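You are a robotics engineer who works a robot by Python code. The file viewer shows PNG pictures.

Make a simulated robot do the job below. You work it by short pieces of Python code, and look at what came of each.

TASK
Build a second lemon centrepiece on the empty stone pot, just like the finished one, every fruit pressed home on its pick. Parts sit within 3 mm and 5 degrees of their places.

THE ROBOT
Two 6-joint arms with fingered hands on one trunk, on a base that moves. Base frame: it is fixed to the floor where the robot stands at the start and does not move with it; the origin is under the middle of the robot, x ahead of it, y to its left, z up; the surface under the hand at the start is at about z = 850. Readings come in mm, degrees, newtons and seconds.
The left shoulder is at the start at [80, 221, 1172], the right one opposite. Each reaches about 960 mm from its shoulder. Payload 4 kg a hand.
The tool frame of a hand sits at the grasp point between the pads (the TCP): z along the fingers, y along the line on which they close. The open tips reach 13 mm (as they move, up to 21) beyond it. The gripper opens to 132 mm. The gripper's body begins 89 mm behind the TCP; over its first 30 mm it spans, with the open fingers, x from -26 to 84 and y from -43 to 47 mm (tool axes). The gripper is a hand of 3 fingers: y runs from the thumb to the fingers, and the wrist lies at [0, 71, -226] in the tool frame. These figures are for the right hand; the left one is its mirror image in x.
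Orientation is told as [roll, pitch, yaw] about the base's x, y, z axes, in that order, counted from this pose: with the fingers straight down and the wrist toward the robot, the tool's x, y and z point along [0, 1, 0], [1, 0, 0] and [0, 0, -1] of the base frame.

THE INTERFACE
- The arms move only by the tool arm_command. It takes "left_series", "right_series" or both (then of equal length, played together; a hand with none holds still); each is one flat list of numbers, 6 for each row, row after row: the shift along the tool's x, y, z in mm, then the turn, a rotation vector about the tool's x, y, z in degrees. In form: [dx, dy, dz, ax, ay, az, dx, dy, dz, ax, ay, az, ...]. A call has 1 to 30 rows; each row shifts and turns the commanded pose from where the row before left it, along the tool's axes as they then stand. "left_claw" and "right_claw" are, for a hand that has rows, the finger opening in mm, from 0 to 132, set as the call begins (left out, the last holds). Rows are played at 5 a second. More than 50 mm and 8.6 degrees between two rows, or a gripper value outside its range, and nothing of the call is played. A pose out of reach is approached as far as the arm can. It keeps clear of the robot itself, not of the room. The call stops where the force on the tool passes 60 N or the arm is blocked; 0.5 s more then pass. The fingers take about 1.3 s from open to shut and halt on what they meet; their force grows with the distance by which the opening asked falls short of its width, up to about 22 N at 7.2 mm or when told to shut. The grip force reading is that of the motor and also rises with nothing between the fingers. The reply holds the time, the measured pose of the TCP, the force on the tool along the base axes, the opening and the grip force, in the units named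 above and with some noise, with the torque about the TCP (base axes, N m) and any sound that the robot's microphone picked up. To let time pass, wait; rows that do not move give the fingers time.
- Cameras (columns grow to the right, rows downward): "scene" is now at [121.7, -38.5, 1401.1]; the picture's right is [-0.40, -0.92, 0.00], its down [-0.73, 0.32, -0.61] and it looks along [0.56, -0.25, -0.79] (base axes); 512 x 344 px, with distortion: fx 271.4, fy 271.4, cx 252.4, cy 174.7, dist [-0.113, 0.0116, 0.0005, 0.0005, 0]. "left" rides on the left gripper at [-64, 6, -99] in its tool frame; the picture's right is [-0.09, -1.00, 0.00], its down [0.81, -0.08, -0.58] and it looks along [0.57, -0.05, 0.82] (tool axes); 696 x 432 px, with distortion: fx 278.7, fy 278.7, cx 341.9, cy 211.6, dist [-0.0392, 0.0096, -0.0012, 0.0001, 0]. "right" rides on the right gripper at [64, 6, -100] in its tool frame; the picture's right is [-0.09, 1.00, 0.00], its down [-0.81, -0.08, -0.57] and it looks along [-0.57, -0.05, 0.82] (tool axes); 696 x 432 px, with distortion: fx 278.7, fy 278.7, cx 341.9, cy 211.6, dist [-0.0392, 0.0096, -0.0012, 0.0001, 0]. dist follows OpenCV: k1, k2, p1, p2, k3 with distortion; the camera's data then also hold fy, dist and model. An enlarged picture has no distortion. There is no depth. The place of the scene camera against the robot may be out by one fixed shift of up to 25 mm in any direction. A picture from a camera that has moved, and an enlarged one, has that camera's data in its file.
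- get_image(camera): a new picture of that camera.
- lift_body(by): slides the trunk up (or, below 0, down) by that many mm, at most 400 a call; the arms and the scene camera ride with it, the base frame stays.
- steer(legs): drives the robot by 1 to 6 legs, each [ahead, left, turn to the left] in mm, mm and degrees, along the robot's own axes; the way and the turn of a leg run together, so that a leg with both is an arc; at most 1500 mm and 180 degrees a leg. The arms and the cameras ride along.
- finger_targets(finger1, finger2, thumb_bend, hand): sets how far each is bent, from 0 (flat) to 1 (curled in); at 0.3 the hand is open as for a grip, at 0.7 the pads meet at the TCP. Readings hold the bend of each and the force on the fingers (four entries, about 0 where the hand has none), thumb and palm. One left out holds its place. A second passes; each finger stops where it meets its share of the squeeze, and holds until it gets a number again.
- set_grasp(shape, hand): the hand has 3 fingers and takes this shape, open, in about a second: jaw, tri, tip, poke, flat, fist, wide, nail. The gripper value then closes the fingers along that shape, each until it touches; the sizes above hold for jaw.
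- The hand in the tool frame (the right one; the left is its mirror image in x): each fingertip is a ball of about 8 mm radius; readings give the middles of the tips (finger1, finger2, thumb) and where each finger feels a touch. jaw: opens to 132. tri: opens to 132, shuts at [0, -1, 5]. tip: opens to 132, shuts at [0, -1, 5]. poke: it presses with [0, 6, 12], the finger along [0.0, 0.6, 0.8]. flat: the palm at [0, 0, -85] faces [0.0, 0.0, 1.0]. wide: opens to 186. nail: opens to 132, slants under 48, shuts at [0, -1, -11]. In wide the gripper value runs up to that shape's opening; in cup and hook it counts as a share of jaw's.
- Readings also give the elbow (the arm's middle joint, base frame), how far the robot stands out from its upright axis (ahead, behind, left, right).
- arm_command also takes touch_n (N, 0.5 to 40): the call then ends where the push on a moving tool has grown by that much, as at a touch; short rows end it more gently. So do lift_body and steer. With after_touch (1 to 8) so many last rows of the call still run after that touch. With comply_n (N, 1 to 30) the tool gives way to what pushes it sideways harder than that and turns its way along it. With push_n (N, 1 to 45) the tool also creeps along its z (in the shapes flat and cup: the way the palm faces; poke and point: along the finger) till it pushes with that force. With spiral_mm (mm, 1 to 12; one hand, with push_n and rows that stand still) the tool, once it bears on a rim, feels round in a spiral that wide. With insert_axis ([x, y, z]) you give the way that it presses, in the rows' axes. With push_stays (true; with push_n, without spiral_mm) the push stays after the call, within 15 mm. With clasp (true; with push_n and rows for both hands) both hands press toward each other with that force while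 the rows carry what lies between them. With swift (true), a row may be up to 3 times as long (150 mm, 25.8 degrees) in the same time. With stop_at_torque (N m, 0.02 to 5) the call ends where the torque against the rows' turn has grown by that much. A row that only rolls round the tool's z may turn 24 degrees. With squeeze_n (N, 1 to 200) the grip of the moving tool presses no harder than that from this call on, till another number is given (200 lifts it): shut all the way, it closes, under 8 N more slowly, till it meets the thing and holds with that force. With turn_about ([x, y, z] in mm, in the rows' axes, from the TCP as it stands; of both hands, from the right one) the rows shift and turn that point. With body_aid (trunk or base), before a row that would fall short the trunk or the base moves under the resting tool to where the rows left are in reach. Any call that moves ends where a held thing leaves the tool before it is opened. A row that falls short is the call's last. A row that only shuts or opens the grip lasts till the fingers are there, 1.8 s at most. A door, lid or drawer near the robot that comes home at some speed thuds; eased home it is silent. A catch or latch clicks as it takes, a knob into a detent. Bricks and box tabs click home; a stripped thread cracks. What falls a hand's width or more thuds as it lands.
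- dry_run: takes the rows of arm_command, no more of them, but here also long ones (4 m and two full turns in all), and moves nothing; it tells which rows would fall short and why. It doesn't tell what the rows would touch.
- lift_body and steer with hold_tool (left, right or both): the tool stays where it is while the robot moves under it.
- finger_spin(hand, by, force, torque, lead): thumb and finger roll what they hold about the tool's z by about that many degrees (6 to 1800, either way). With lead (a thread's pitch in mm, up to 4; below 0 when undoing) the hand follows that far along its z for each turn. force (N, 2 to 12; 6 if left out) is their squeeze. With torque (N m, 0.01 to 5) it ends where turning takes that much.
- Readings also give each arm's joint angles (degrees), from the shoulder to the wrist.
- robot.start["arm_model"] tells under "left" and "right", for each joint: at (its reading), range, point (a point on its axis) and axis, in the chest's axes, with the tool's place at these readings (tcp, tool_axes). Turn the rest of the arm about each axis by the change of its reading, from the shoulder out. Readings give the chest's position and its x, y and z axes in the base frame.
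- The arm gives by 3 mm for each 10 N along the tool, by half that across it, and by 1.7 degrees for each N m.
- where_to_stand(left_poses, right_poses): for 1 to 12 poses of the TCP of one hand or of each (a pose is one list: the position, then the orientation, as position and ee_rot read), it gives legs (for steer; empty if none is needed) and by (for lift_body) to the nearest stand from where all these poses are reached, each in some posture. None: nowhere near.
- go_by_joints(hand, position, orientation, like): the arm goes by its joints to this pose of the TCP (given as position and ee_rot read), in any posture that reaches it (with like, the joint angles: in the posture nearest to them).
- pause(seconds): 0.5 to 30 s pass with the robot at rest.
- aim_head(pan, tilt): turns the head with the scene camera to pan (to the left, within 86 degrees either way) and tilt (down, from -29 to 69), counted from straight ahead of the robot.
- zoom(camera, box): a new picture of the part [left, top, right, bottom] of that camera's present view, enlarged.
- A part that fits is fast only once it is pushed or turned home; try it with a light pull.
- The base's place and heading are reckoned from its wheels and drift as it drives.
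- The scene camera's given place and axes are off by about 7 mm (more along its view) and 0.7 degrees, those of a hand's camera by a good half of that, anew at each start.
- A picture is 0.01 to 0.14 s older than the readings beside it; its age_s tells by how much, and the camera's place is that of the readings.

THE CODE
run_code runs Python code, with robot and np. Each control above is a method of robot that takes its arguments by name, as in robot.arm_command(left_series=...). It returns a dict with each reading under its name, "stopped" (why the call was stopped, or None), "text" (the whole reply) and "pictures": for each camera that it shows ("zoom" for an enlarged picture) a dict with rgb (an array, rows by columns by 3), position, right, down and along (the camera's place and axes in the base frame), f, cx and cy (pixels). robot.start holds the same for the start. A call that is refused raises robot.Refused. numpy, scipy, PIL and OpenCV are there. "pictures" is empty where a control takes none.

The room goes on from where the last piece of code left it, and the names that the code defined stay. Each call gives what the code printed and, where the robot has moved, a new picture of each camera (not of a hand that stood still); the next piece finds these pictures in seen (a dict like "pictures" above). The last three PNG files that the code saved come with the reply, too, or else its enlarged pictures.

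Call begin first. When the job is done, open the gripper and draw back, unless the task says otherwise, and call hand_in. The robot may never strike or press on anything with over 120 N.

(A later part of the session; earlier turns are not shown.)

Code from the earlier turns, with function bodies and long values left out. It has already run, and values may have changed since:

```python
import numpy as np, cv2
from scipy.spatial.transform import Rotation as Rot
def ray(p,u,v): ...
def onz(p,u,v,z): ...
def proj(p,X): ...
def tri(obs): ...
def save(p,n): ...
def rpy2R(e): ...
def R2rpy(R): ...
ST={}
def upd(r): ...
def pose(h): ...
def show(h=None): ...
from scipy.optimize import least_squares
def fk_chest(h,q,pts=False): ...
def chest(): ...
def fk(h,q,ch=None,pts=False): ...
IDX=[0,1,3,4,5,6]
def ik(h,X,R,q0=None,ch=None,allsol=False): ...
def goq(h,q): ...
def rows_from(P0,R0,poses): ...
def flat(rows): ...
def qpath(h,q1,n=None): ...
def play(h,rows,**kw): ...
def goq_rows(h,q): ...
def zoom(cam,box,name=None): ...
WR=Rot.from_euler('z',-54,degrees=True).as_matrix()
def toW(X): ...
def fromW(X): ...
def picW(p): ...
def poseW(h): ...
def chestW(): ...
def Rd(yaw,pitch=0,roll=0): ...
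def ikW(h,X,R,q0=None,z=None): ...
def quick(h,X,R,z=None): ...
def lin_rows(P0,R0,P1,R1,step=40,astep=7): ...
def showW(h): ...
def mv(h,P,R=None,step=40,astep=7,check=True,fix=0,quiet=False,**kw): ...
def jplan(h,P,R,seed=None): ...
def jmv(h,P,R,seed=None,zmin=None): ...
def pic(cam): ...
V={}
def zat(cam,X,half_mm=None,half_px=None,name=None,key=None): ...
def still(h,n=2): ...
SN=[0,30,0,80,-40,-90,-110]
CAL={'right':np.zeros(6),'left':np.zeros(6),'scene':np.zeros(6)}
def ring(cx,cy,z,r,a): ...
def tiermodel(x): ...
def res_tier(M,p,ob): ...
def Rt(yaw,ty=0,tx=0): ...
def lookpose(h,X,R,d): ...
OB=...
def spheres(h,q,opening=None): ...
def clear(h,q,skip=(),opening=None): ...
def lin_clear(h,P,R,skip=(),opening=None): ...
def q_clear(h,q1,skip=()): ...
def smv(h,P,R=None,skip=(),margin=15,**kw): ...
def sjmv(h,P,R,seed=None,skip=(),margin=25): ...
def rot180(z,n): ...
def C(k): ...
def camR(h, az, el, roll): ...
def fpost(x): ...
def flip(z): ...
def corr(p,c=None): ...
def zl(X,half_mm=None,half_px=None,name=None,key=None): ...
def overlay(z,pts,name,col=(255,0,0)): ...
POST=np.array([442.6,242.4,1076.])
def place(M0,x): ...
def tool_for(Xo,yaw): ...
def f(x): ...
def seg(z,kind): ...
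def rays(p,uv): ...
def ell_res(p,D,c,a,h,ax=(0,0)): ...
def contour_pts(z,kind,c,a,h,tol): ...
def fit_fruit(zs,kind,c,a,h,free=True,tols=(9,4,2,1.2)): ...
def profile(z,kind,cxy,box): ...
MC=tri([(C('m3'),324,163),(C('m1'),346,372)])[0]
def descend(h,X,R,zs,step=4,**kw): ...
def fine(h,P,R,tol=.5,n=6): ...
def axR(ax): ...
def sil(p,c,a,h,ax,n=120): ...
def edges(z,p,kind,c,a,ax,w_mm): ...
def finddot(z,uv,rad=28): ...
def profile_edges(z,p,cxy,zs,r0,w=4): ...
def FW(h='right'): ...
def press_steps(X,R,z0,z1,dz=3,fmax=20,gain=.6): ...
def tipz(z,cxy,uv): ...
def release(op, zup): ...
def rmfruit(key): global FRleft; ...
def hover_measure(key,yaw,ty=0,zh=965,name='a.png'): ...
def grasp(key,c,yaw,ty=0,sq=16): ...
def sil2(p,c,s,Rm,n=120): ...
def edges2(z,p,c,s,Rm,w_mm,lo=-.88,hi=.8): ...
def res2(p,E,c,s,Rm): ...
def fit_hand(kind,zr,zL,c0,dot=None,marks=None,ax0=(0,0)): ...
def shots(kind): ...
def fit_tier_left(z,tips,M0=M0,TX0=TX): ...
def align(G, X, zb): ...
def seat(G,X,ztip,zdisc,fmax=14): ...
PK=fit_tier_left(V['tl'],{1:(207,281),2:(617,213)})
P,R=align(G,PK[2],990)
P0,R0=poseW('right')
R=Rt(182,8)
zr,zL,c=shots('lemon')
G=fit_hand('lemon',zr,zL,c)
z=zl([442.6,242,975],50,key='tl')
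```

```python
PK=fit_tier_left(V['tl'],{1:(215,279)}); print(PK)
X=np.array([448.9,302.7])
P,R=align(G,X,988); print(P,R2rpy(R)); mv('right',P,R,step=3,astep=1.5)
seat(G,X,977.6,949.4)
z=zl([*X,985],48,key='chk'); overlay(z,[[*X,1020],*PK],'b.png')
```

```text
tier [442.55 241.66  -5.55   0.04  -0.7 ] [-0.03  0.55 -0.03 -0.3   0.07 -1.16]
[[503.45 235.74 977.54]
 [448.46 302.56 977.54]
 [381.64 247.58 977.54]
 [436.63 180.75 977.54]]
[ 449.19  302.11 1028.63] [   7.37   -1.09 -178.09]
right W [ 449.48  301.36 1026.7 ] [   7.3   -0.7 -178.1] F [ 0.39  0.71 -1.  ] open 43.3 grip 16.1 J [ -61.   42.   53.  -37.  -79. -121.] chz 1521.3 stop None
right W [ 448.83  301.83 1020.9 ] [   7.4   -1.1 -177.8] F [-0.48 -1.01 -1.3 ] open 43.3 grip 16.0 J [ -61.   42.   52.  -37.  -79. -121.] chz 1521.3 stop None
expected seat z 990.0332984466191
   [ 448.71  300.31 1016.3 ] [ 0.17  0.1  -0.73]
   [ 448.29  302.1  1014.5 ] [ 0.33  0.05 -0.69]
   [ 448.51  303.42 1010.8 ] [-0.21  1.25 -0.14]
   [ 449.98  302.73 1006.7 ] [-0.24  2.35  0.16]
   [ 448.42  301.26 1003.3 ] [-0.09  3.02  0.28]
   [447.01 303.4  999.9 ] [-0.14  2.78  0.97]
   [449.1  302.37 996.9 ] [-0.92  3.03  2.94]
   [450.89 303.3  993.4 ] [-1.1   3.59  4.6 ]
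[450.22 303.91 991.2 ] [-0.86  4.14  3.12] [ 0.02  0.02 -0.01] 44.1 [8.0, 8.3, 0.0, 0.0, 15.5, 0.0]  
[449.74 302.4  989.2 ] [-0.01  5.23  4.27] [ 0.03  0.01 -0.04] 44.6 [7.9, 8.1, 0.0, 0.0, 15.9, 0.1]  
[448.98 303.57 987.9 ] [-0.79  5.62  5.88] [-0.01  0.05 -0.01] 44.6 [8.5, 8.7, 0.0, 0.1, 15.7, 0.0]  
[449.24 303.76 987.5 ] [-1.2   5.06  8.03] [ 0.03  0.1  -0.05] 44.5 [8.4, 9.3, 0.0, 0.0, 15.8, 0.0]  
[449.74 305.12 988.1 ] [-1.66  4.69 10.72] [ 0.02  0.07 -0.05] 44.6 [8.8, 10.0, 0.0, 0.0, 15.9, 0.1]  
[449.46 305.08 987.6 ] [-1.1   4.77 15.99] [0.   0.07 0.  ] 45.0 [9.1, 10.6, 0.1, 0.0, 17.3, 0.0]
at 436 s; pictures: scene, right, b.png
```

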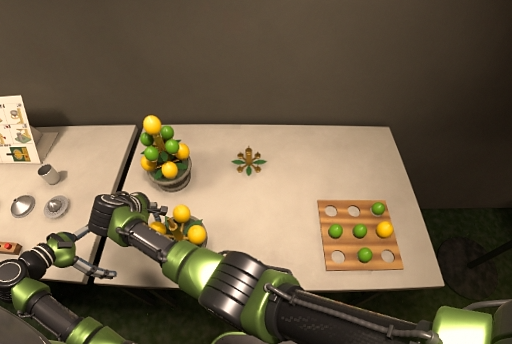

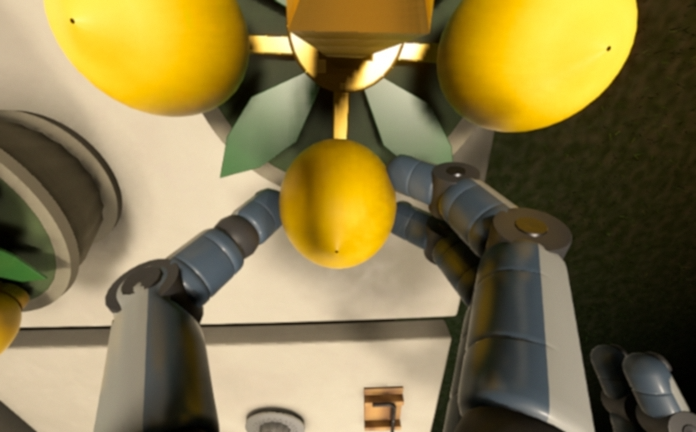

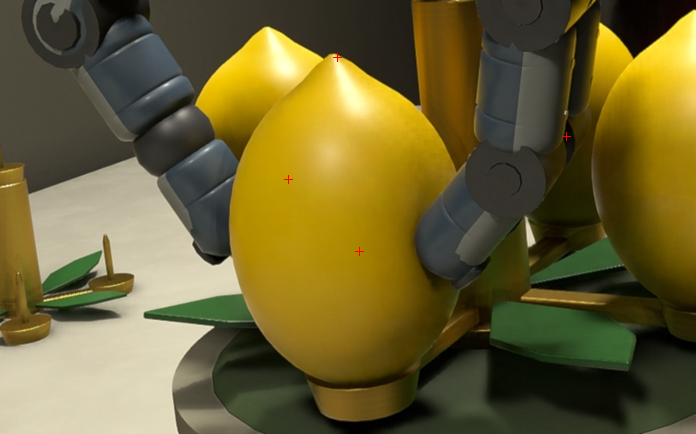

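```python
P0,R0=poseW('right'); play('right',[np.r_[R0.T@[0,2,2],0,0,0],np.zeros(6),np.zeros(6)])
release(64,1120)
OB['placed'].append((PK[1,0],PK[1,1],27,850,1021))
smv('right',[450,280,1150],Rt(180,5),margin=8)
smv('right',[445,170,1150],Rd(180),right_claw=110); still('right',4)
tips=[[*PK[k,:2],1020] for k in range(4)]
z=zl([442.6,242,1010],75,key='chk'); overlay(z,tips+[POST],'b.png')
z=zat('right',[442.6,242,1020],90,key='chk2'); overlay(z,tips+[POST],'a.png')
UT=np.array([808,33,890.])
for cz in(1520,1450,1400,1350,1300):
    print(cz,[(yaw,[q[IDX].round(0).tolist() for q in ikW('right',[808,33,915],Rd(yaw),SN,cz)]) for yaw in(170,185,200)])
```

```text
unloaded [450.53 303.31 988.8 ] [0.99 5.52 3.5 ]
right W [ 450.44  306.09 1120.5 ] [   7.4   -1.2 -178.4] F [ 0.38 -0.15  0.3 ] open 64.3 grip 0.1 J [ -61.   44.   63.  -36.  -90. -129.] chz 1521.2 stop None
right W [ 449.73  282.14 1148.9 ] [   5.3    0.  -179.7] F [ 0.13 -0.34  0.5 ] open 64.3 grip 0.1 J [ -60.   41.   75.  -36.  -95. -133.] chz 1520.1 stop None
right W [ 445.47  168.92 1149.8 ] [  -0.3    0.2 -179.9] F [-0.17  0.62 -0.3 ] open 110.0 grip 0.1 J [ -53.   24.  104.  -31.  -99. -141.] chz 1521.1 stop None
1520 [(170, []), (185, []), (200, [])]
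1450 [(170, []), (185, []), (200, [])]
1400 [(170, []), (185, []), (200, [])]
1350 [(170, []), (185, []), (200, [])]
1300 [(170, []), (185, []), (200, [])]
at 448 s; pictures: scene, right, b.png, a.png
```

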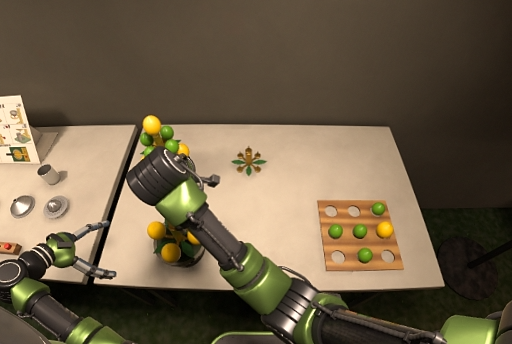

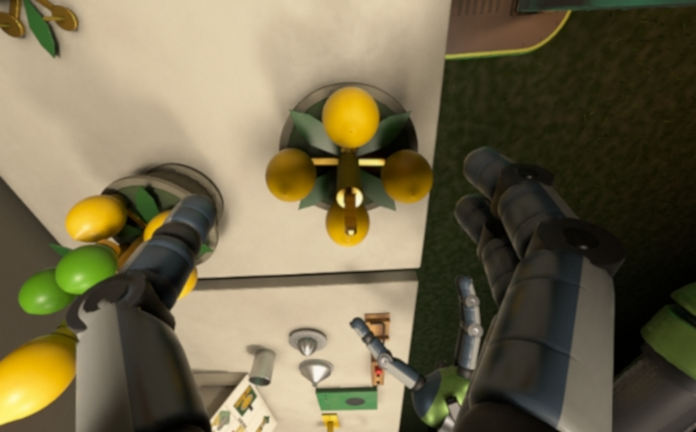

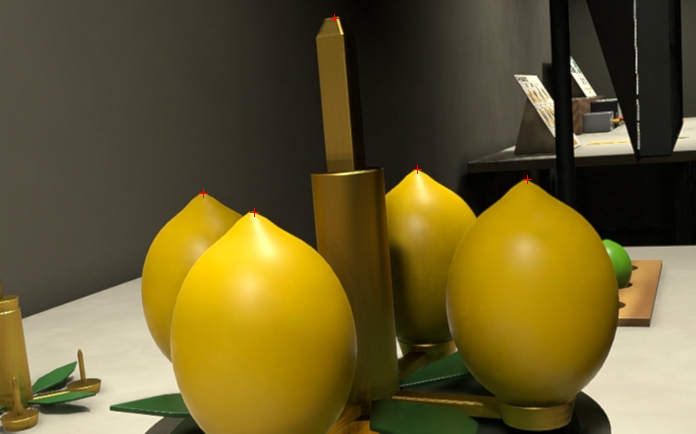

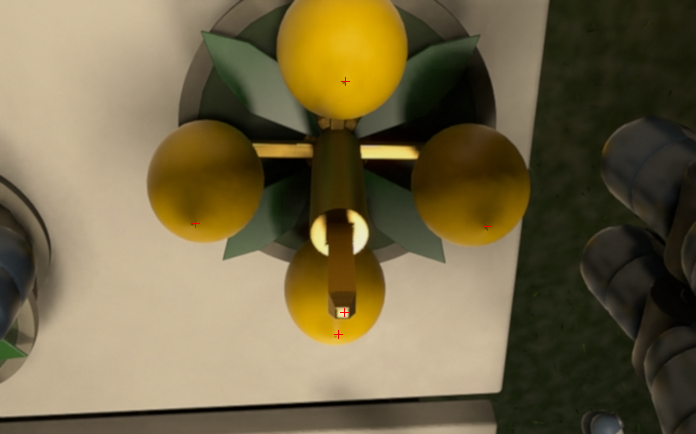

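```python
p=dict(V['f2']); p.update(f=278.7,cx=341.9,cy=211.6,dist=np.array([-0.0392,0.0096,-0.0012,0.0001,0]))
for z in(150,250,350): print(z,onz(p,513,80,z),onz(p,570,127,z),onz(p,447,105,z))
# second look at the column: left camera
L=pic('left'); save(L,'a.png')
c0,C0=chestW()
for dx in(60,90,120):
  for cz in(1520,1470,1420):
    print(dx,cz,[(yaw,[q[IDX].round(0).tolist() for q in ik('right',np.array([808,33,915.]),Rd(yaw),q0=SN,ch=(np.array([c0[0]+dx,c0[1],cz]),C0))]) for yaw in(180,195)])
print(robot.where_to_stand(right_poses=[[*map(float,fromW([808,33,915])),0,0,190-54]]))
```

```text
150 [-127.16  -78.66  150.  ] [-123.47  197.73  150.  ] [  75.2  -217.89  150.  ]
250 [ -74.89 -106.8   250.  ] [-71.54 143.73 250.  ] [ 108.54 -233.    250.  ]
350 [ -22.61 -134.94  350.  ] [-19.61  89.74 350.  ] [ 141.88 -248.12  350.  ]
60 1520 [(180, []), (195, [])]
60 1470 [(180, []), (195, [])]
60 1420 [(180, [[-23.0, 51.0, 34.0, -19.0, -48.0, -149.0]]), (195, [[-21.0, 49.0, 37.0, -5.0, -46.0, -172.0]])]
90 1520 [(180, []), (195, [])]
90 1470 [(180, [[-24.0, 45.0, 36.0, -21.0, -45.0, -146.0]]), (195, [[-22.0, 43.0, 39.0, -6.0, -43.0, -170.0]])]
90 1420 [(180, [[-24.0, 42.0, 50.0, -18.0, -56.0, -151.0]]), (195, [[-22.0, 41.0, 52.0, -5.0, -53.0, -171.0]])]
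120 1520 [(180, [[-25.0, 41.0, 35.0, -24.0, -41.0, -142.0]]), (195, [[-23.0, 39.0, 38.0, -8.0, -38.0, -167.0]])]
120 1470 [(180, [[-25.0, 37.0, 51.0, -20.0, -52.0, -148.0]]), (195, [[-23.0, 36.0, 53.0, -7.0, -49.0, -169.0]])]
120 1420 [(180, [[-25.0, 36.0, 60.0, -18.0, -60.0, -151.0]]), (195, [[-23.0, 35.0, 62.0, -6.0, -58.0, -171.0]])]
{'stopped': None, 'text': 'legs: [[225.0, 0.0, 0.0]]\nby: -100.0', 'legs': [[225.0, 0.0, 0.0]], 'by': -100.0, 'pictures': {}}
at 448 s; pictures: scene, a.png
```

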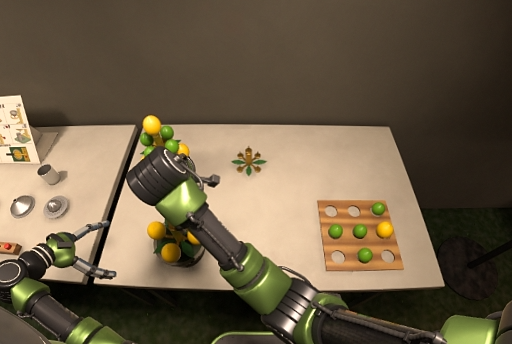

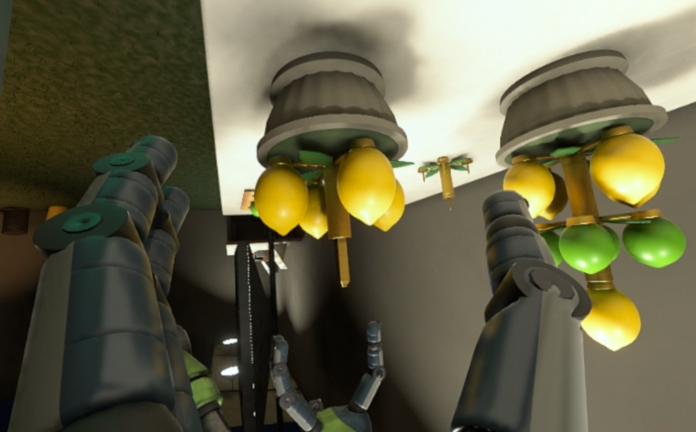

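```python
LP=poseW('left'); print(LP[0],R2rpy(LP[1]))
smv('right',[500,-40,1150],Rd(180))
smv('left',[330,480,1090],LP[1])
# check the clearance after a 150 mm step
sv=list(ST['chest position'])
for dx in(50,100,150):
    ST['chest position']=list(np.array(sv)+WR@[dx,0,0]); print(dx,clear('left',ST['left_joint angles']),clear('right',ST['right_joint angles']))
ST['chest position']=sv
r=upd(robot.steer(legs=[[150,0,0]])); print(r['stopped'],r['robot x, y, heading'],toW(r['chest position'])); showW('left'); showW('right')
```

```text
[ 373.73  419.8  1024.3 ] [  45.     8.7 -162.4]
right W [ 496.14  -42.55 1150.3 ] [  0.    0.  179.7] F [0.5  0.01 0.1 ] open 110.0 grip 0.0 J [ -27.   12.  122.  -17.  -98. -161.] chz 1520.1 stop None
left W [ 328.93  476.21 1086.2 ] [  45.     8.7 -162.4] F [-0.51  0.49 -0.7 ] open 131.9 grip 0.0 J [  74.    3.  108.   66. -101.  159.] chz 1520.1 stop None
50 (169.9, 'placed', 'finger') (214.9, 'placed', 'finger')
100 (132.8, 'placed', 'upper') (218.5, 'up', 'thumb')
150 (96.5, 'placed', 'upper') (192.5, 'up', 'thumb')
None [328.0, 92.3, -54.1] [ 150.16    5.24 1519.2 ]
left W [ 479.75  475.9  1086.2 ] [  45.     8.7 -162.5] F [ 0.17 -0.62 -0.2 ] open 131.9 grip 0.0 J [  74.    3.  108.   66. -101.  159.] chz 1519.2 stop None
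right W [ 647.   -43.5 1151.2] [ -0.1   0.  179.6] F [0.62 0.17 0.5 ] open 110.0 grip 0.0 J [ -27.   12.  122.  -17.  -98. -161.] chz 1519.2 stop None
at 454 s; pictures: scene, right, left
```

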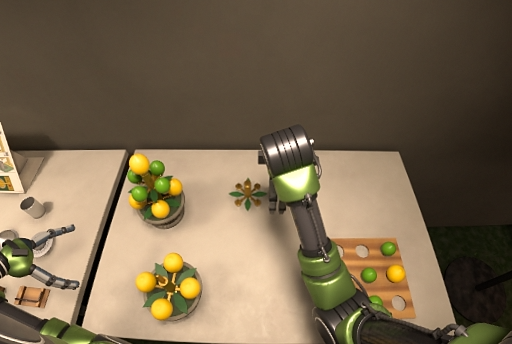

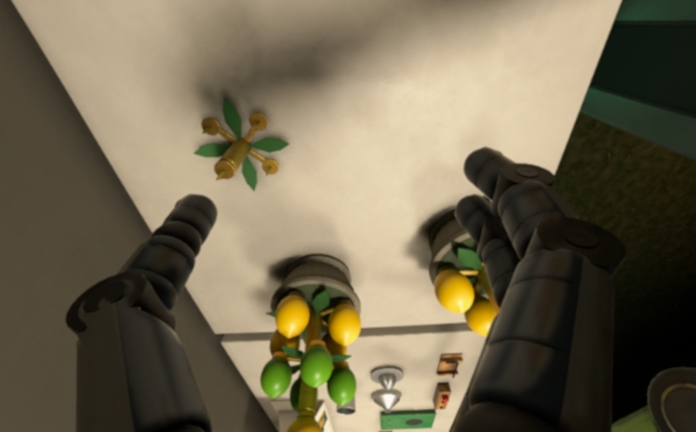

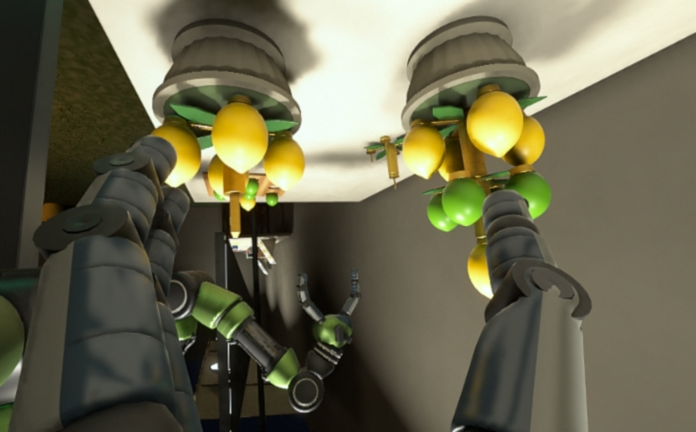

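```python
UT=np.array([808,33,895.]); OB['up']=[(808,33,75,850,890),(808,33,14,850,935),(808,33,4,850,965)]
R=Rt(175,-25);P=lookpose('right',UT,R,250); print(P); smv('right',P,R,right_claw=132); still('right',3); zat('right',UT,80,name='a.png',key='u1')
z=zat('right',[730,326,1030],140,key='m6')
R=Rt(135,-15);P=lookpose('right',UT,R,250); print(P); smv('right',P,R); still('right',3); zat('right',UT,80,name='b.png',key='u2')
smv('right',[800,10,1030],Rd(180)); still('right',3); zat('right',UT,80,name='c.png',key='u3')
```

```text
[791.45 -81.54 957.  ]
right W [790.71 -80.3  955.6 ] [-25.    0.1 175.1] F [-0.24  0.18 -0.7 ] open 132.0 grip 0.1 J [  -6.   16.   79.   15.  -51. -165.] chz 1521.1 stop None
[730.56 -35.25 976.12]
right W [731.47 -35.78 976.8 ] [-14.9   0.  134.9] F [ 0.35  0.49 -0.4 ] open 132.0 grip 0.1 J [ -25.   11.   91.  -34.  -76. -104.] chz 1521.2 stop None
right W [ 799.1    11.37 1031.  ] [  0.    0.2 180. ] F [-0.9  -0.21  0.  ] open 132.0 grip 0.1 J [ -25.   28.   77.  -17.  -68. -154.] chz 1521.2 stop None
at 462 s; pictures: scene, right, a.png, b.png, c.png
```

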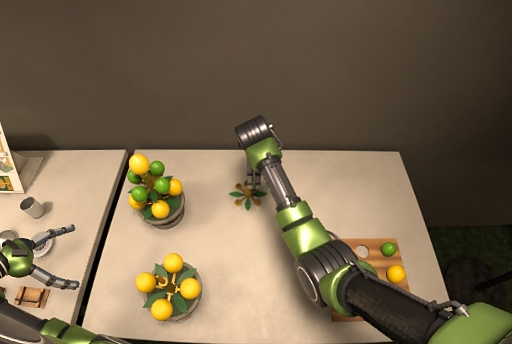

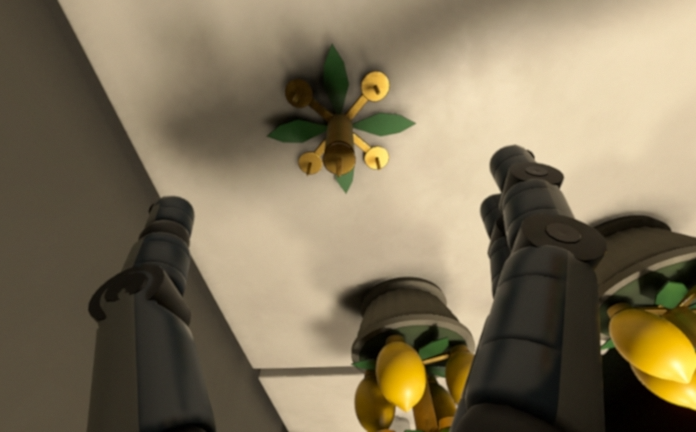

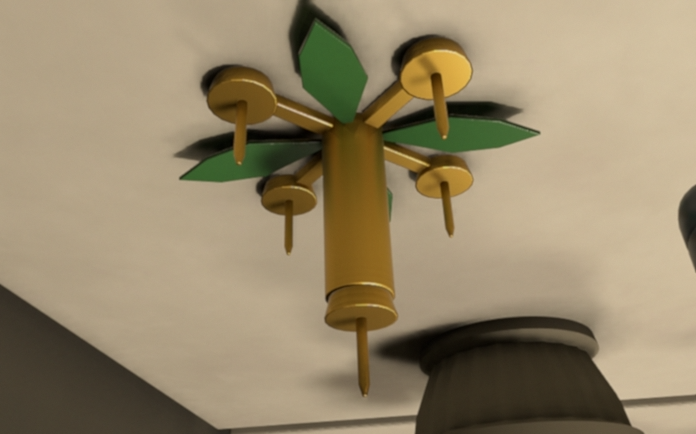

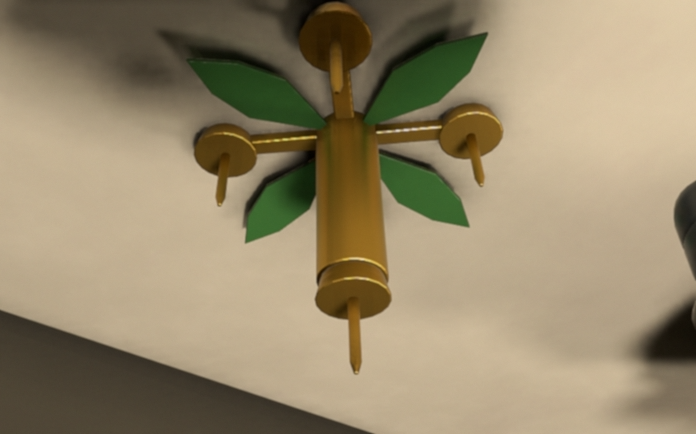

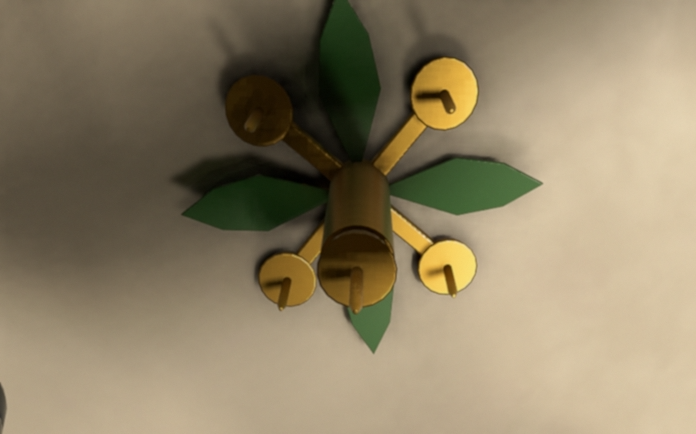

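```python
OU={'u1':dict(d=[(242,102),(436,73),(289,198),(444,180)],t=[(239,164),(445,138),(289,254),(451,236)],l=[(316,19),(540,132),(179,179)],s=[(361,316)],p=[(365,397)]),
'u2':dict(d=[(336,41),(225,154),(471,136)],t=[(338,93),(219,206),(482,186)],l=[(187,59),(487,32),(245,242),(469,227)],s=[(353,299)],p=[(356,374)]),
'u3':dict(d=[(444,94),(287,281),(447,268),(259,110)],t=[(451,111),(281,309),(454,296)],l=[(543,183),(374,353),(181,214)],s=[(358,271)],p=[(356,312)])}
def umodel(x):
    cx,cy,a,rd,zd,rl,zl_,zt,zs,zp=x
    return dict(d=ring(cx,cy,zd,rd,a),l=ring(cx,cy,zl_,rl,a+45),t=ring(cx,cy,zt,rd,a),s=np.array([[cx,cy,zs]]),p=np.array([[cx,cy,zp]]))
def f(x):
    M=umodel(x[:10]); out=[]
    for i,(k,ob) in enumerate(OU.items()):
        e=x[10+6*i:16+6*i]; out+=res_tier(M,corr(V[k],CAL['right']+e),ob)+list(e[:3]/.5)+list(e[3:]/.1)
    return np.r_[out,(x[4]-858.1)/.5]
o=least_squares(f,np.r_[808,33,45,48,858,70,866,886,933,961,np.zeros(18)]); UX=o.x[:10]
print(UX,np.sqrt(np.diag(np.linalg.inv(o.jac.T@o.jac)))[:10],np.sqrt((o.fun**2).mean()))
U0={k:v-[0,0,850] for k,v in umodel(np.r_[0,0,0,UX[3:]]).items()}
z=zat('scene',[730,326,1060],90,name='a.png',key='ms')
save(flip(V['m6']),'b.png')
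for n,X in dict(lemR=[672.05,303.45],limeR=[711.55,280.66]).items(): d=np.array(X)-MC[:2]; print(n,np.degrees(np.arctan2(d[1],d[0])),np.hypot(*d))
```

```text
[801.42  33.18  44.71  49.56 858.16  72.64 863.54 885.94 931.62 959.24] [0.4  0.52 0.1  0.15 0.44 0.22 0.49 0.44 0.42 0.38] 0.5565980585963222
lemR -158.1608887243194 62.319475112489904
limeR -111.75601403260563 49.49870172610325
at 462 s; pictures: a.png, b.png
```

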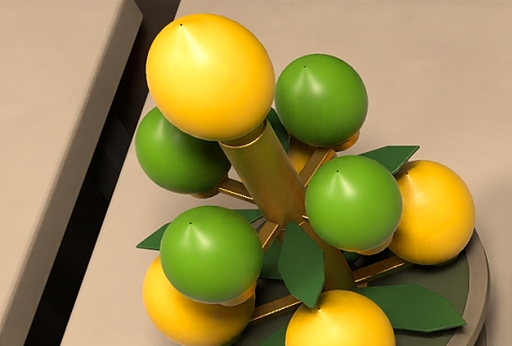

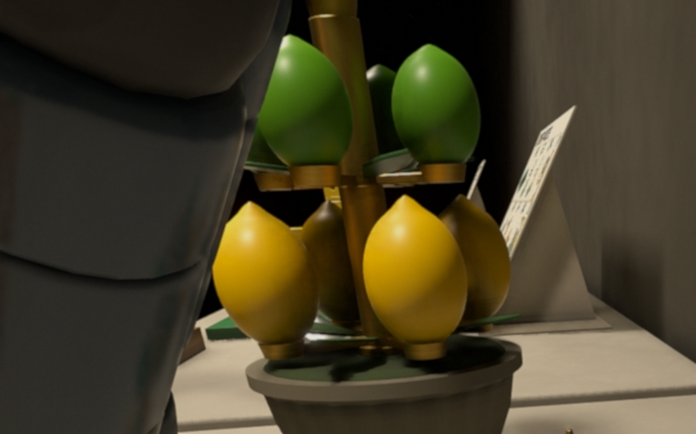

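```python
R=Rd(180); T=np.r_[UX[:2],912]-R@[0,1.2,0]
smv('right',[T[0],T[1],990],R,right_claw=56,skip=('up',)); still('right',3)
r=descend('right',T,R,[950,925,917,912],step=6,touch_n=4)
assert not r['stopped']
fine('right',T,R,tol=.8,n=3)
play('right',np.zeros((7,6)),right_claw=0,squeeze_n=6)
play('right',np.zeros((3,6)),right_claw=0,squeeze_n=14)
showW('right'); print(ST['right_finger forces'],ST.get('right_touch'))
z=zat('right',np.r_[UX[:2],900],75,key='g3'); overlay(z,np.vstack(list(umodel(UX).values())),'a.png')
```

```text
right W [801.71  31.98 988.3 ] [  0.   -0.3 179.9] F [-0.67 -0.75  0.1 ] open 65.9 grip 9.4 J [ -27.   29.   68.  -19.  -61. -150.] chz 1521.2 stop None
right W [803.1  32.7 913.1] [   0.    -0.4 -179.9] F [0.75 0.69 0.5 ] open 55.8 grip 0.0 J [ -27.   31.   51.  -22.  -48. -144.] chz 1521.2 stop None
right W [802.8   33.65 911.6 ] [  0.2  -0.1 180. ] F [ 0.6  -0.19  0.3 ] open 55.8 grip 0.0 J [ -27.   31.   51.  -23.  -48. -144.] chz 1521.2 stop None
right W [803.22  33.72 911.3 ] [  0.2  -0.2 180. ] F [ 1.2   0.12 -0.2 ] open 17.5 grip 14.3 J [ -27.   32.   51.  -23.  -48. -144.] chz 1521.9 stop None
[6.2, 5.6, 0.1, 0.0, 12.4, 0.0] [[8.3, 12.9, 4.8], [-8.1, 10.5, 5.2], [0.0, -11.1, 3.5]]
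at 476 s; pictures: scene, right, a.png
```

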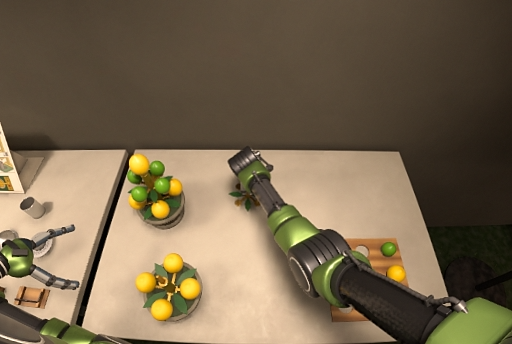

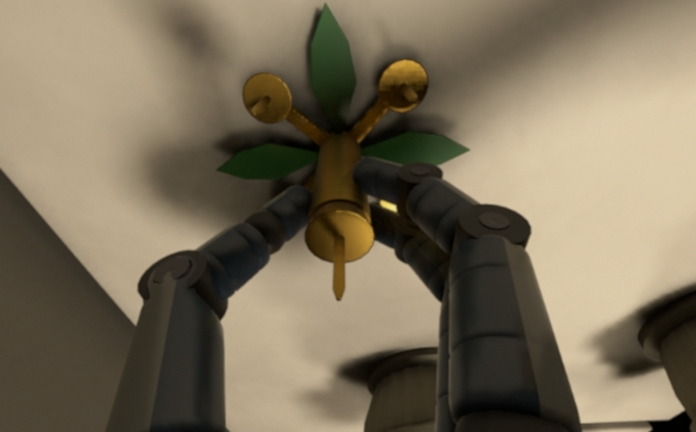

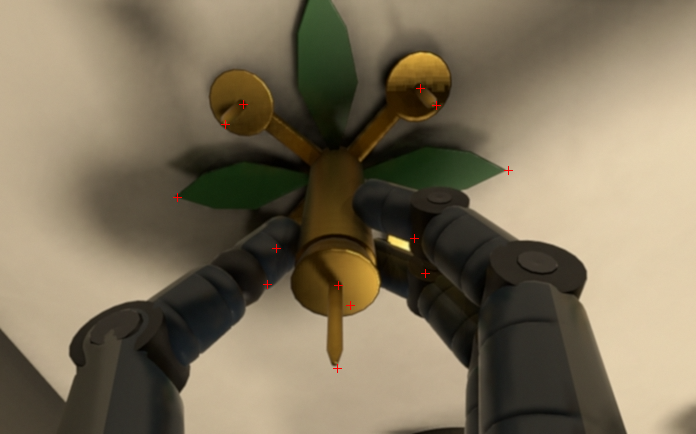

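```python
P,R=poseW('right'); del OB['up']
mv('right',P+[0,0,30],R,step=8,check=False)
smv('right',[780,10,1050],Rd(180),step=25)
smv('right',[660,-40,1160],Rd(178),step=25)
r=upd(robot.steer(legs=[[-150,0,0]])); print(r['stopped'],r['robot x, y, heading'],toW(r['chest position']))
R=camR('left',112,3,185);P=lookpose('left',[443,241,1060],R,310); print(P,lin_clear('left',P,R))
smv('left',P,R); still('left',3); showW('right')
tips=[[*PK[k,:2],1020] for k in range(4)]
z=zl([442.6,242,1035],60,key='rp1'); overlay(z,tips+[POST],'b.png')
```

```text
right W [803.59  34.56 940.7 ] [  0.2  -0.1 180. ] F [-0.46  0.21 -2.8 ] open 17.5 grip 14.4 J [ -27.   30.   58.  -21.  -54. -146.] chz 1521.9 stop None
right W [ 781.38    7.56 1050.3 ] [ -0.3   0.1 180. ] F [ 0.44 -0.07 -2.9 ] open 17.5 grip 14.0 J [ -25.   25.   84.  -16.  -73. -155.] chz 1521.9 stop None
right W [ 656.28  -38.38 1158.  ] [ -0.1   0.1 178.4] F [-0.85 -0.49 -3.5 ] open 17.5 grip 13.6 J [ -27.   15.  121.  -18.  -98. -160.] chz 1521.0 stop None
None [241.3, 214.6, -54.5] [   3.31    4.39 1520.4 ]
[ 371.83  419.25 1067.13] (111.5, 'placed', 'thumb')
left W [ 368.69  417.29 1067.5 ] [  51.     9.5 -161.3] F [ 0.63 -0.33  0.5 ] open 131.9 grip 0.1 J [ 67.  -3. 108.  69. -94. 160.] chz 1519.4 stop None
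right W [ 507.3   -39.78 1159.3 ] [  0.1   0.2 177.7] F [ 0.07  0.44 -3.5 ] open 17.5 grip 14.0 J [ -27.   15.  121.  -18.  -98. -160.] chz 1519.4 stop None
at 485 s; pictures: scene, right, left, b.png
```

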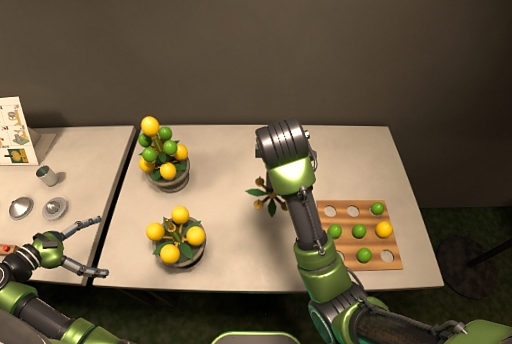

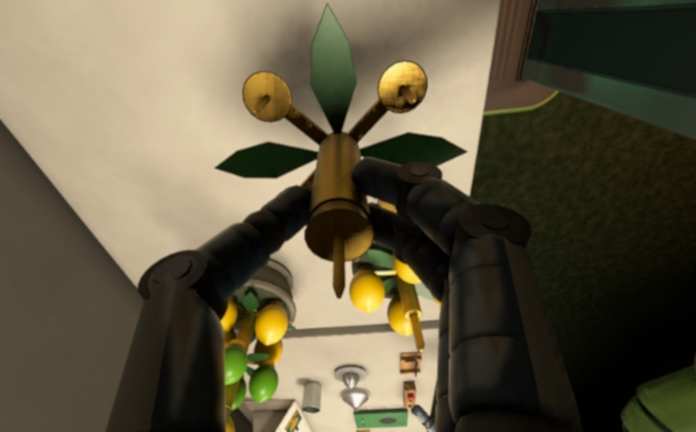

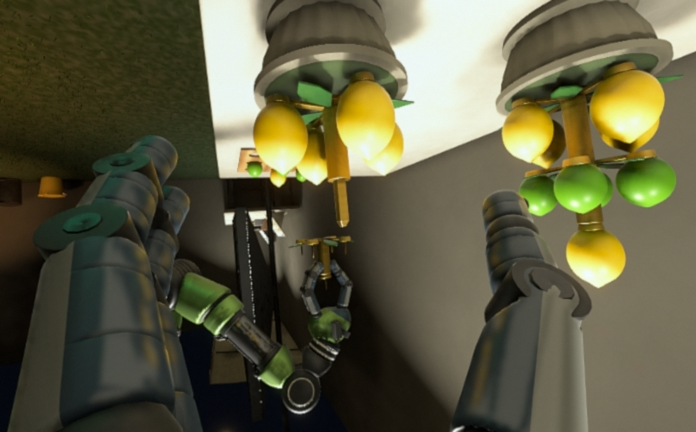

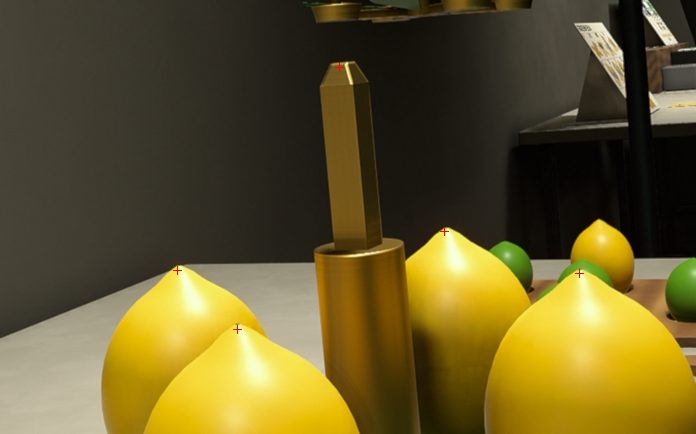

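```python
smv('right',[475,140,1190],Rd(176),step=25); still('right',3)
z=zat('right',[442.6,242,1045],65,key='rp2'); overlay(z,tips+[POST],'a.png')
smv('right',[443,243,1200],Rd(175),step=25); still('right',3)
P,R=poseW('right')
z=zl(P-[0,0,60],half_px=36,name='b.png',key='under')
```

```text
right W [ 475.04  143.11 1190.  ] [ -0.2   0.  176.4] F [-0.77 -0.55 -3.7 ] open 17.5 grip 13.9 J [ -48.   28.  105.  -31. -104. -144.] chz 1520.8 stop None
right W [ 443.54  240.28 1198.5 ] [  0.3  -0.2 174.8] F [ 1.18  0.26 -3.1 ] open 17.5 grip 14.7 J [ -58.   37.   91.  -36. -104. -134.] chz 1520.8 stop None
at 490 s; pictures: scene, right, a.png, b.png
```

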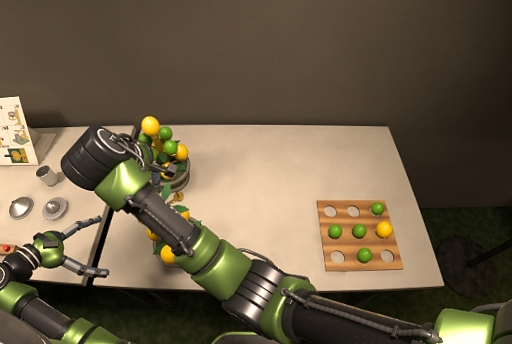

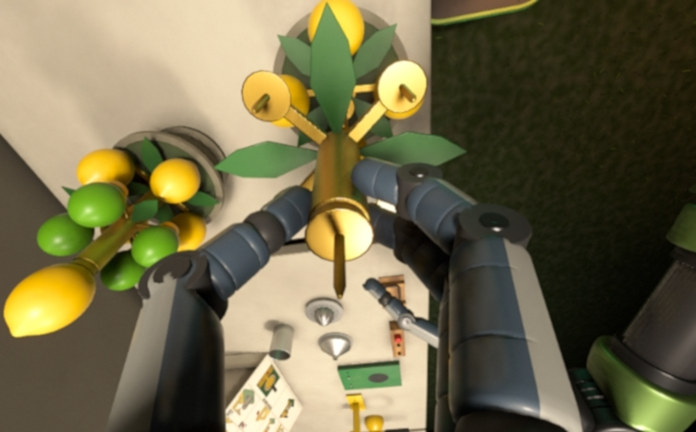

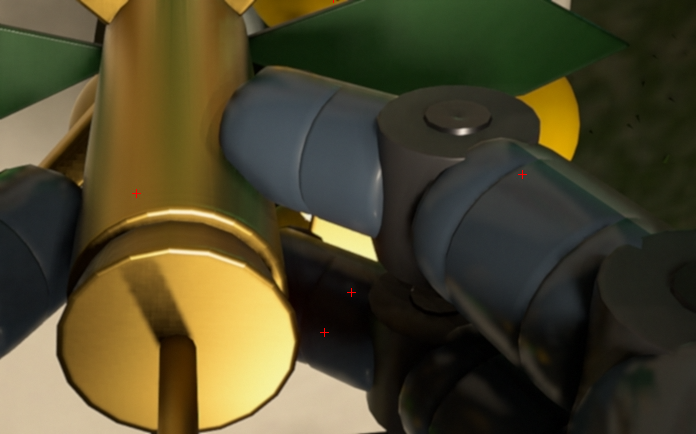

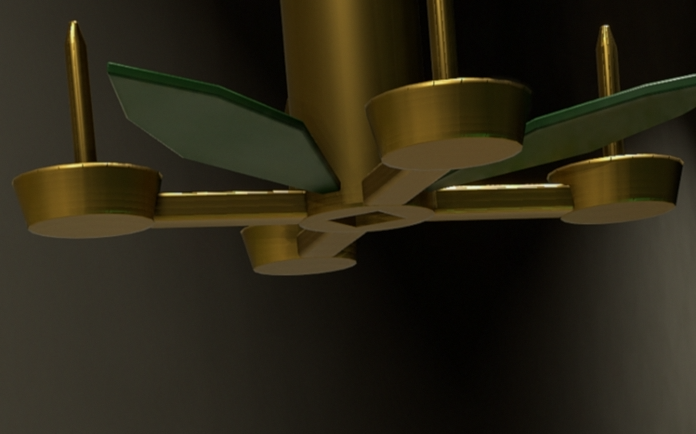

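```python
smv('right',[450,40,1170],Rd(178),step=25); still('right',3)
z=zat('right',[442.6,242,1040],55,key='rp2'); overlay(z,tips+[POST],'c.png')
smv('right',[443,200,1180],Rd(175),step=25)
smv('right',[442.6,242,1160],Rd(175),step=15,margin=5); still('right',3)
P,R=poseW('right')
z=zat('right',P-[0,0,22],75,key='g4',name='a.png')
zl(P-[0,0,40],62,key='g4l',name='b.png')
```

```text
right W [ 447.58   38.96 1172.3 ] [ -0.2   0.2 177.8] F [-0.53 -0.73 -3.2 ] open 17.4 grip 14.2 J [ -41.   16.  123.  -27. -105. -152.] chz 1520.1 stop None
right W [ 444.71  200.37 1176.4 ] [  0.4  -0.2 175.1] F [-0.82  0.23 -2.3 ] open 17.4 grip 13.4 J [ -56.   31.   98.  -35. -104. -136.] chz 1520.4 stop None
right W [ 444.7  242.9 1162.8] [ -0.1   0.2 175.1] F [-0.68  0.25 -3.5 ] open 16.9 grip 13.8 J [ -58.   34.   89.  -36. -100. -131.] chz 1520.4 stop None
at 497 s; pictures: scene, right, c.png, a.png, b.png
```

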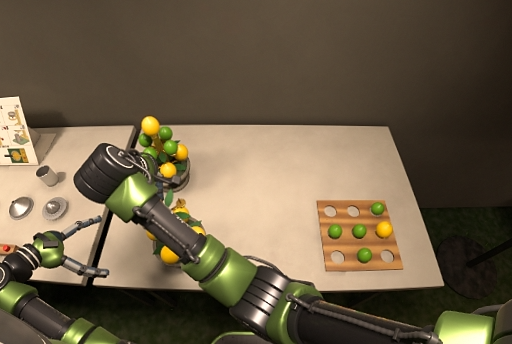

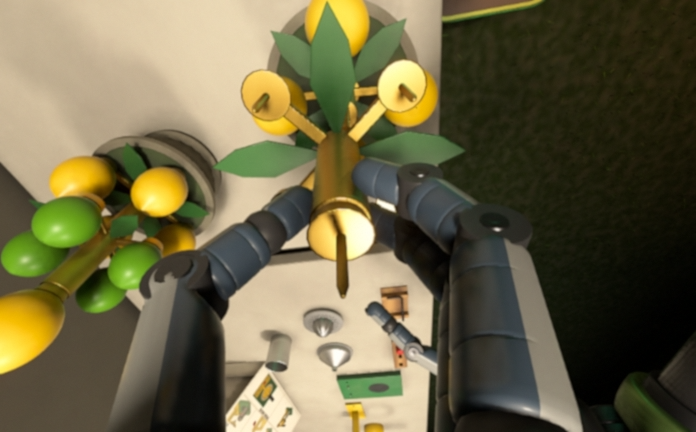

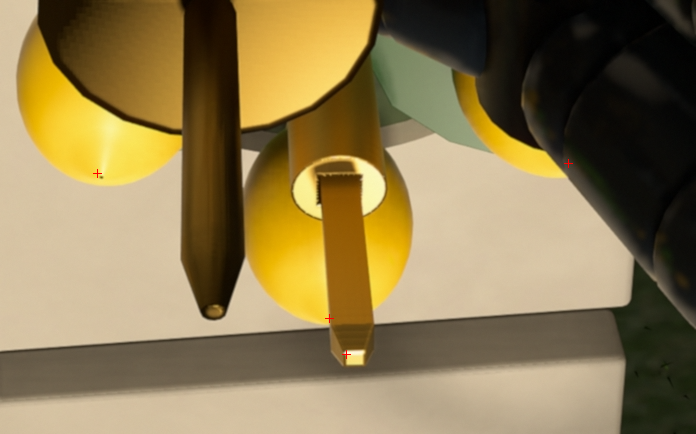

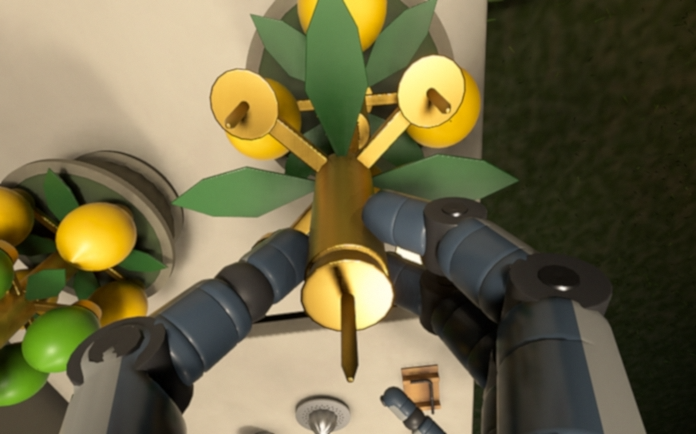

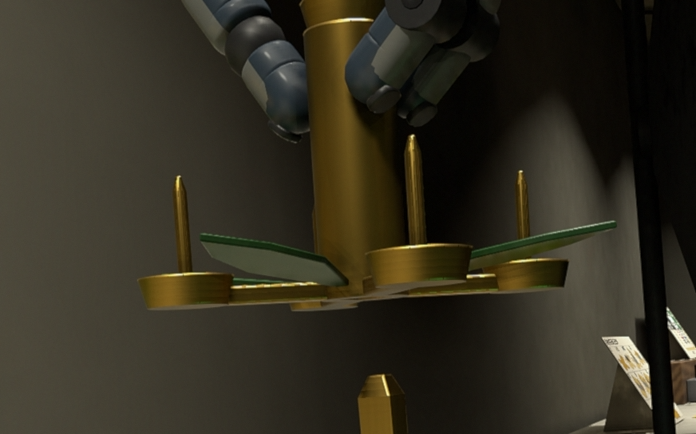

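```python
obR=dict(d=[(244,104),(431,91)],t=[(229,125),(448,111)],l=[(172,203),(518,180)],s=[(347,295)],p=[(351,380)])
obL=dict(t=[(179,176),(413,135),(521,170)],l=[(200,234),(615,221)])
def f(x):
    M=place(U0,x[:6]); ps=np.r_[x[6:8],1076.]; eL,eR,e2,e3=x[8:14],x[14:20],x[20:26],x[26:32]
    pl=corr(V['g4l'],CAL['left']+eL)
    out=res_tier(M,corr(V['g4'],CAL['right']+eR),obR)+res_tier(M,pl,obL)+list(proj(pl,ps)[0]-[379,375])
    out+=list(proj(corr(V['rp2'],CAL['right']+e2),ps)[0]-[355,358])+list(proj(corr(V['rp1'],CAL['left']+e3),ps)[0]-[342,62])
    for e in(eL,eR,e2,e3): out+=list(e[:3]/.6)+list(e[3:]/.12)
    return np.r_[out,(x[6:8]-POST[:2])/2]
o=least_squares(f,np.r_[444,242,1100,0,0,40,POST[:2],np.zeros(24)]); x=o.x
print(x[:8],np.sqrt(np.diag(np.linalg.inv(o.jac.T@o.jac)))[:8],np.sqrt((o.fun**2).mean()))
Ro=Rot.from_euler('zxy',[x[5],x[3],x[4]],degrees=True).as_matrix(); P,R=V['g4']['tool']
GR=(R.T@(x[:3]-P),R.T@Ro); POST2=np.r_[x[6:8],1076.]
zb=1198.5-(1162.8-x[2]); p=C('under')
H=np.array([onz(p,*uv,zb) for uv in[(327,219),(372,210),(406,217),(362,227)]]); print(H)
for i in range(4): d=H[(i+1)%4]-H[i]; print(np.degrees(np.arctan2(d[1],d[0]))%90,np.linalg.norm(d))
```

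```text
[ 443.82  241.76 1096.95   -0.02   -1.79   38.14  441.24  243.5 ] [0.45 0.54 0.28 0.17 0.13 0.16 0.56 1.12] 0.7768633388291307
[[ 439.32  263.5  1132.65]
 [ 430.86  264.26 1132.65]
 [ 428.81  254.25 1132.65]
 [ 437.74  252.37 1132.65]]
84.91999186585977 8.496129845135599
78.44392761869551 10.213918617162232
78.09749231050407 9.119375254899976
81.89613170778182 11.247731003188006
at 497 s; pictures: none, as the robot has not moved
```

```python
P,R=tool_for([*POST2[:2],1083],39.5); print(P,R2rpy(R))
mv('right',P+[0,0,4],R,step=4,astep=1); fine('right',P,R,tol=.8,n=4)
zl([*POST2[:2],1085],half_px=36,name='a.png')
P,R=tool_for([*POST2[:2],1060],39.5)
r=mv('right',P,R,step=2,touch_n=4)
zl([*POST2[:2],1075],55,name='b.png')
```

```text
[ 444.12  244.81 1148.59] [  0.03  -1.58 176.45]
right W [ 441.59  244.05 1151.  ] [ -0.2  -1.7 176.3] F [-0.63 -0.53 -3.8 ] open 16.9 grip 13.7 J [ -58.   34.   88.  -33.  -99. -131.] chz 1520.4 stop None
right W [ 444.77  245.2  1149.4 ] [ -0.1  -1.6 176.2] F [-0.61  0.69 -2.9 ] open 16.9 grip 14.4 J [ -57.   34.   88.  -33.  -98. -131.] chz 1520.4 stop None
right W [ 444.31  245.41 1125.  ] [  0.1  -1.8 176.7] F [-0.36  0.01 -3.2 ] open 16.9 grip 13.7 J [ -58.   33.   86.  -33.  -96. -130.] chz 1520.4 stop None
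at 502 s; pictures: scene, right, a.png, b.png
```

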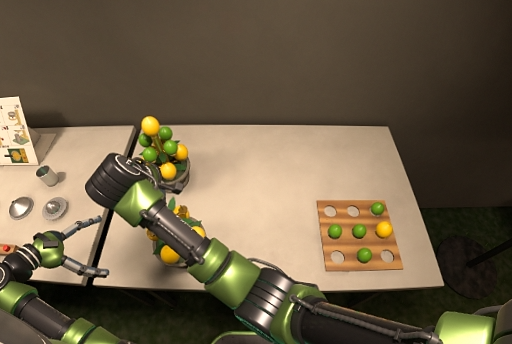

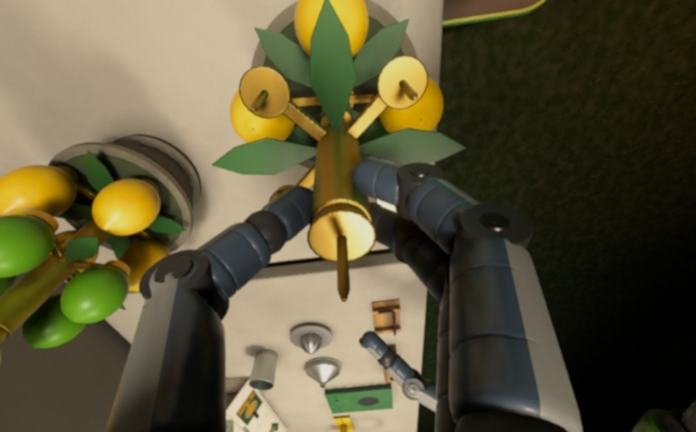

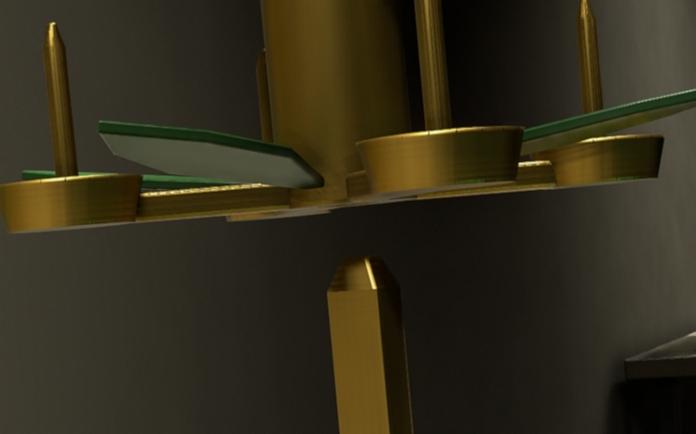

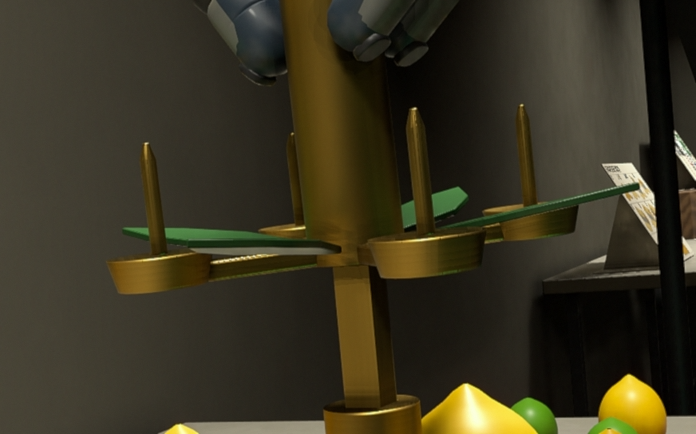

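```python
P,R=tool_for([*POST2[:2],1021],39.5); print(P)
r=mv('right',P,R,step=2.5,touch_n=7,comply_n=2)
still('right',3); print(poseW('right')[0],FW())
r=press_steps(poseW('right')[0],R,0,1082,dz=1.5,fmax=6,gain=0)
zl([*POST2[:2],1035],half_px=36,name='a.png')
```

```text
[ 444.12  244.81 1086.59]
right W [ 444.2   244.25 1087.  ] [  0.2  -1.4 176.9] F [-0.79 -2.27  0.7 ] open 17.5 grip 13.6 J [ -58.   30.   83.  -33.  -91. -127.] chz 1520.9 stop None
[ 444.26  244.33 1086.9 ] [-1.01 -2.49  0.98]
[ 444.34  244.27 1086.7 ] [-1.05 -3.39  3.13] [-0.01  0.04  0.05] 17.8 [9.7, 6.9, 0.0, 0.0, 13.0, 0.0]  
[ 443.95  243.57 1088.4 ] [-1.28 -4.1   6.59] [-0.02  0.02  0.03] 18.1 [10.7, 7.0, 0.0, 0.0, 13.5, 0.1]
at 508 s; pictures: scene, right, a.png
```

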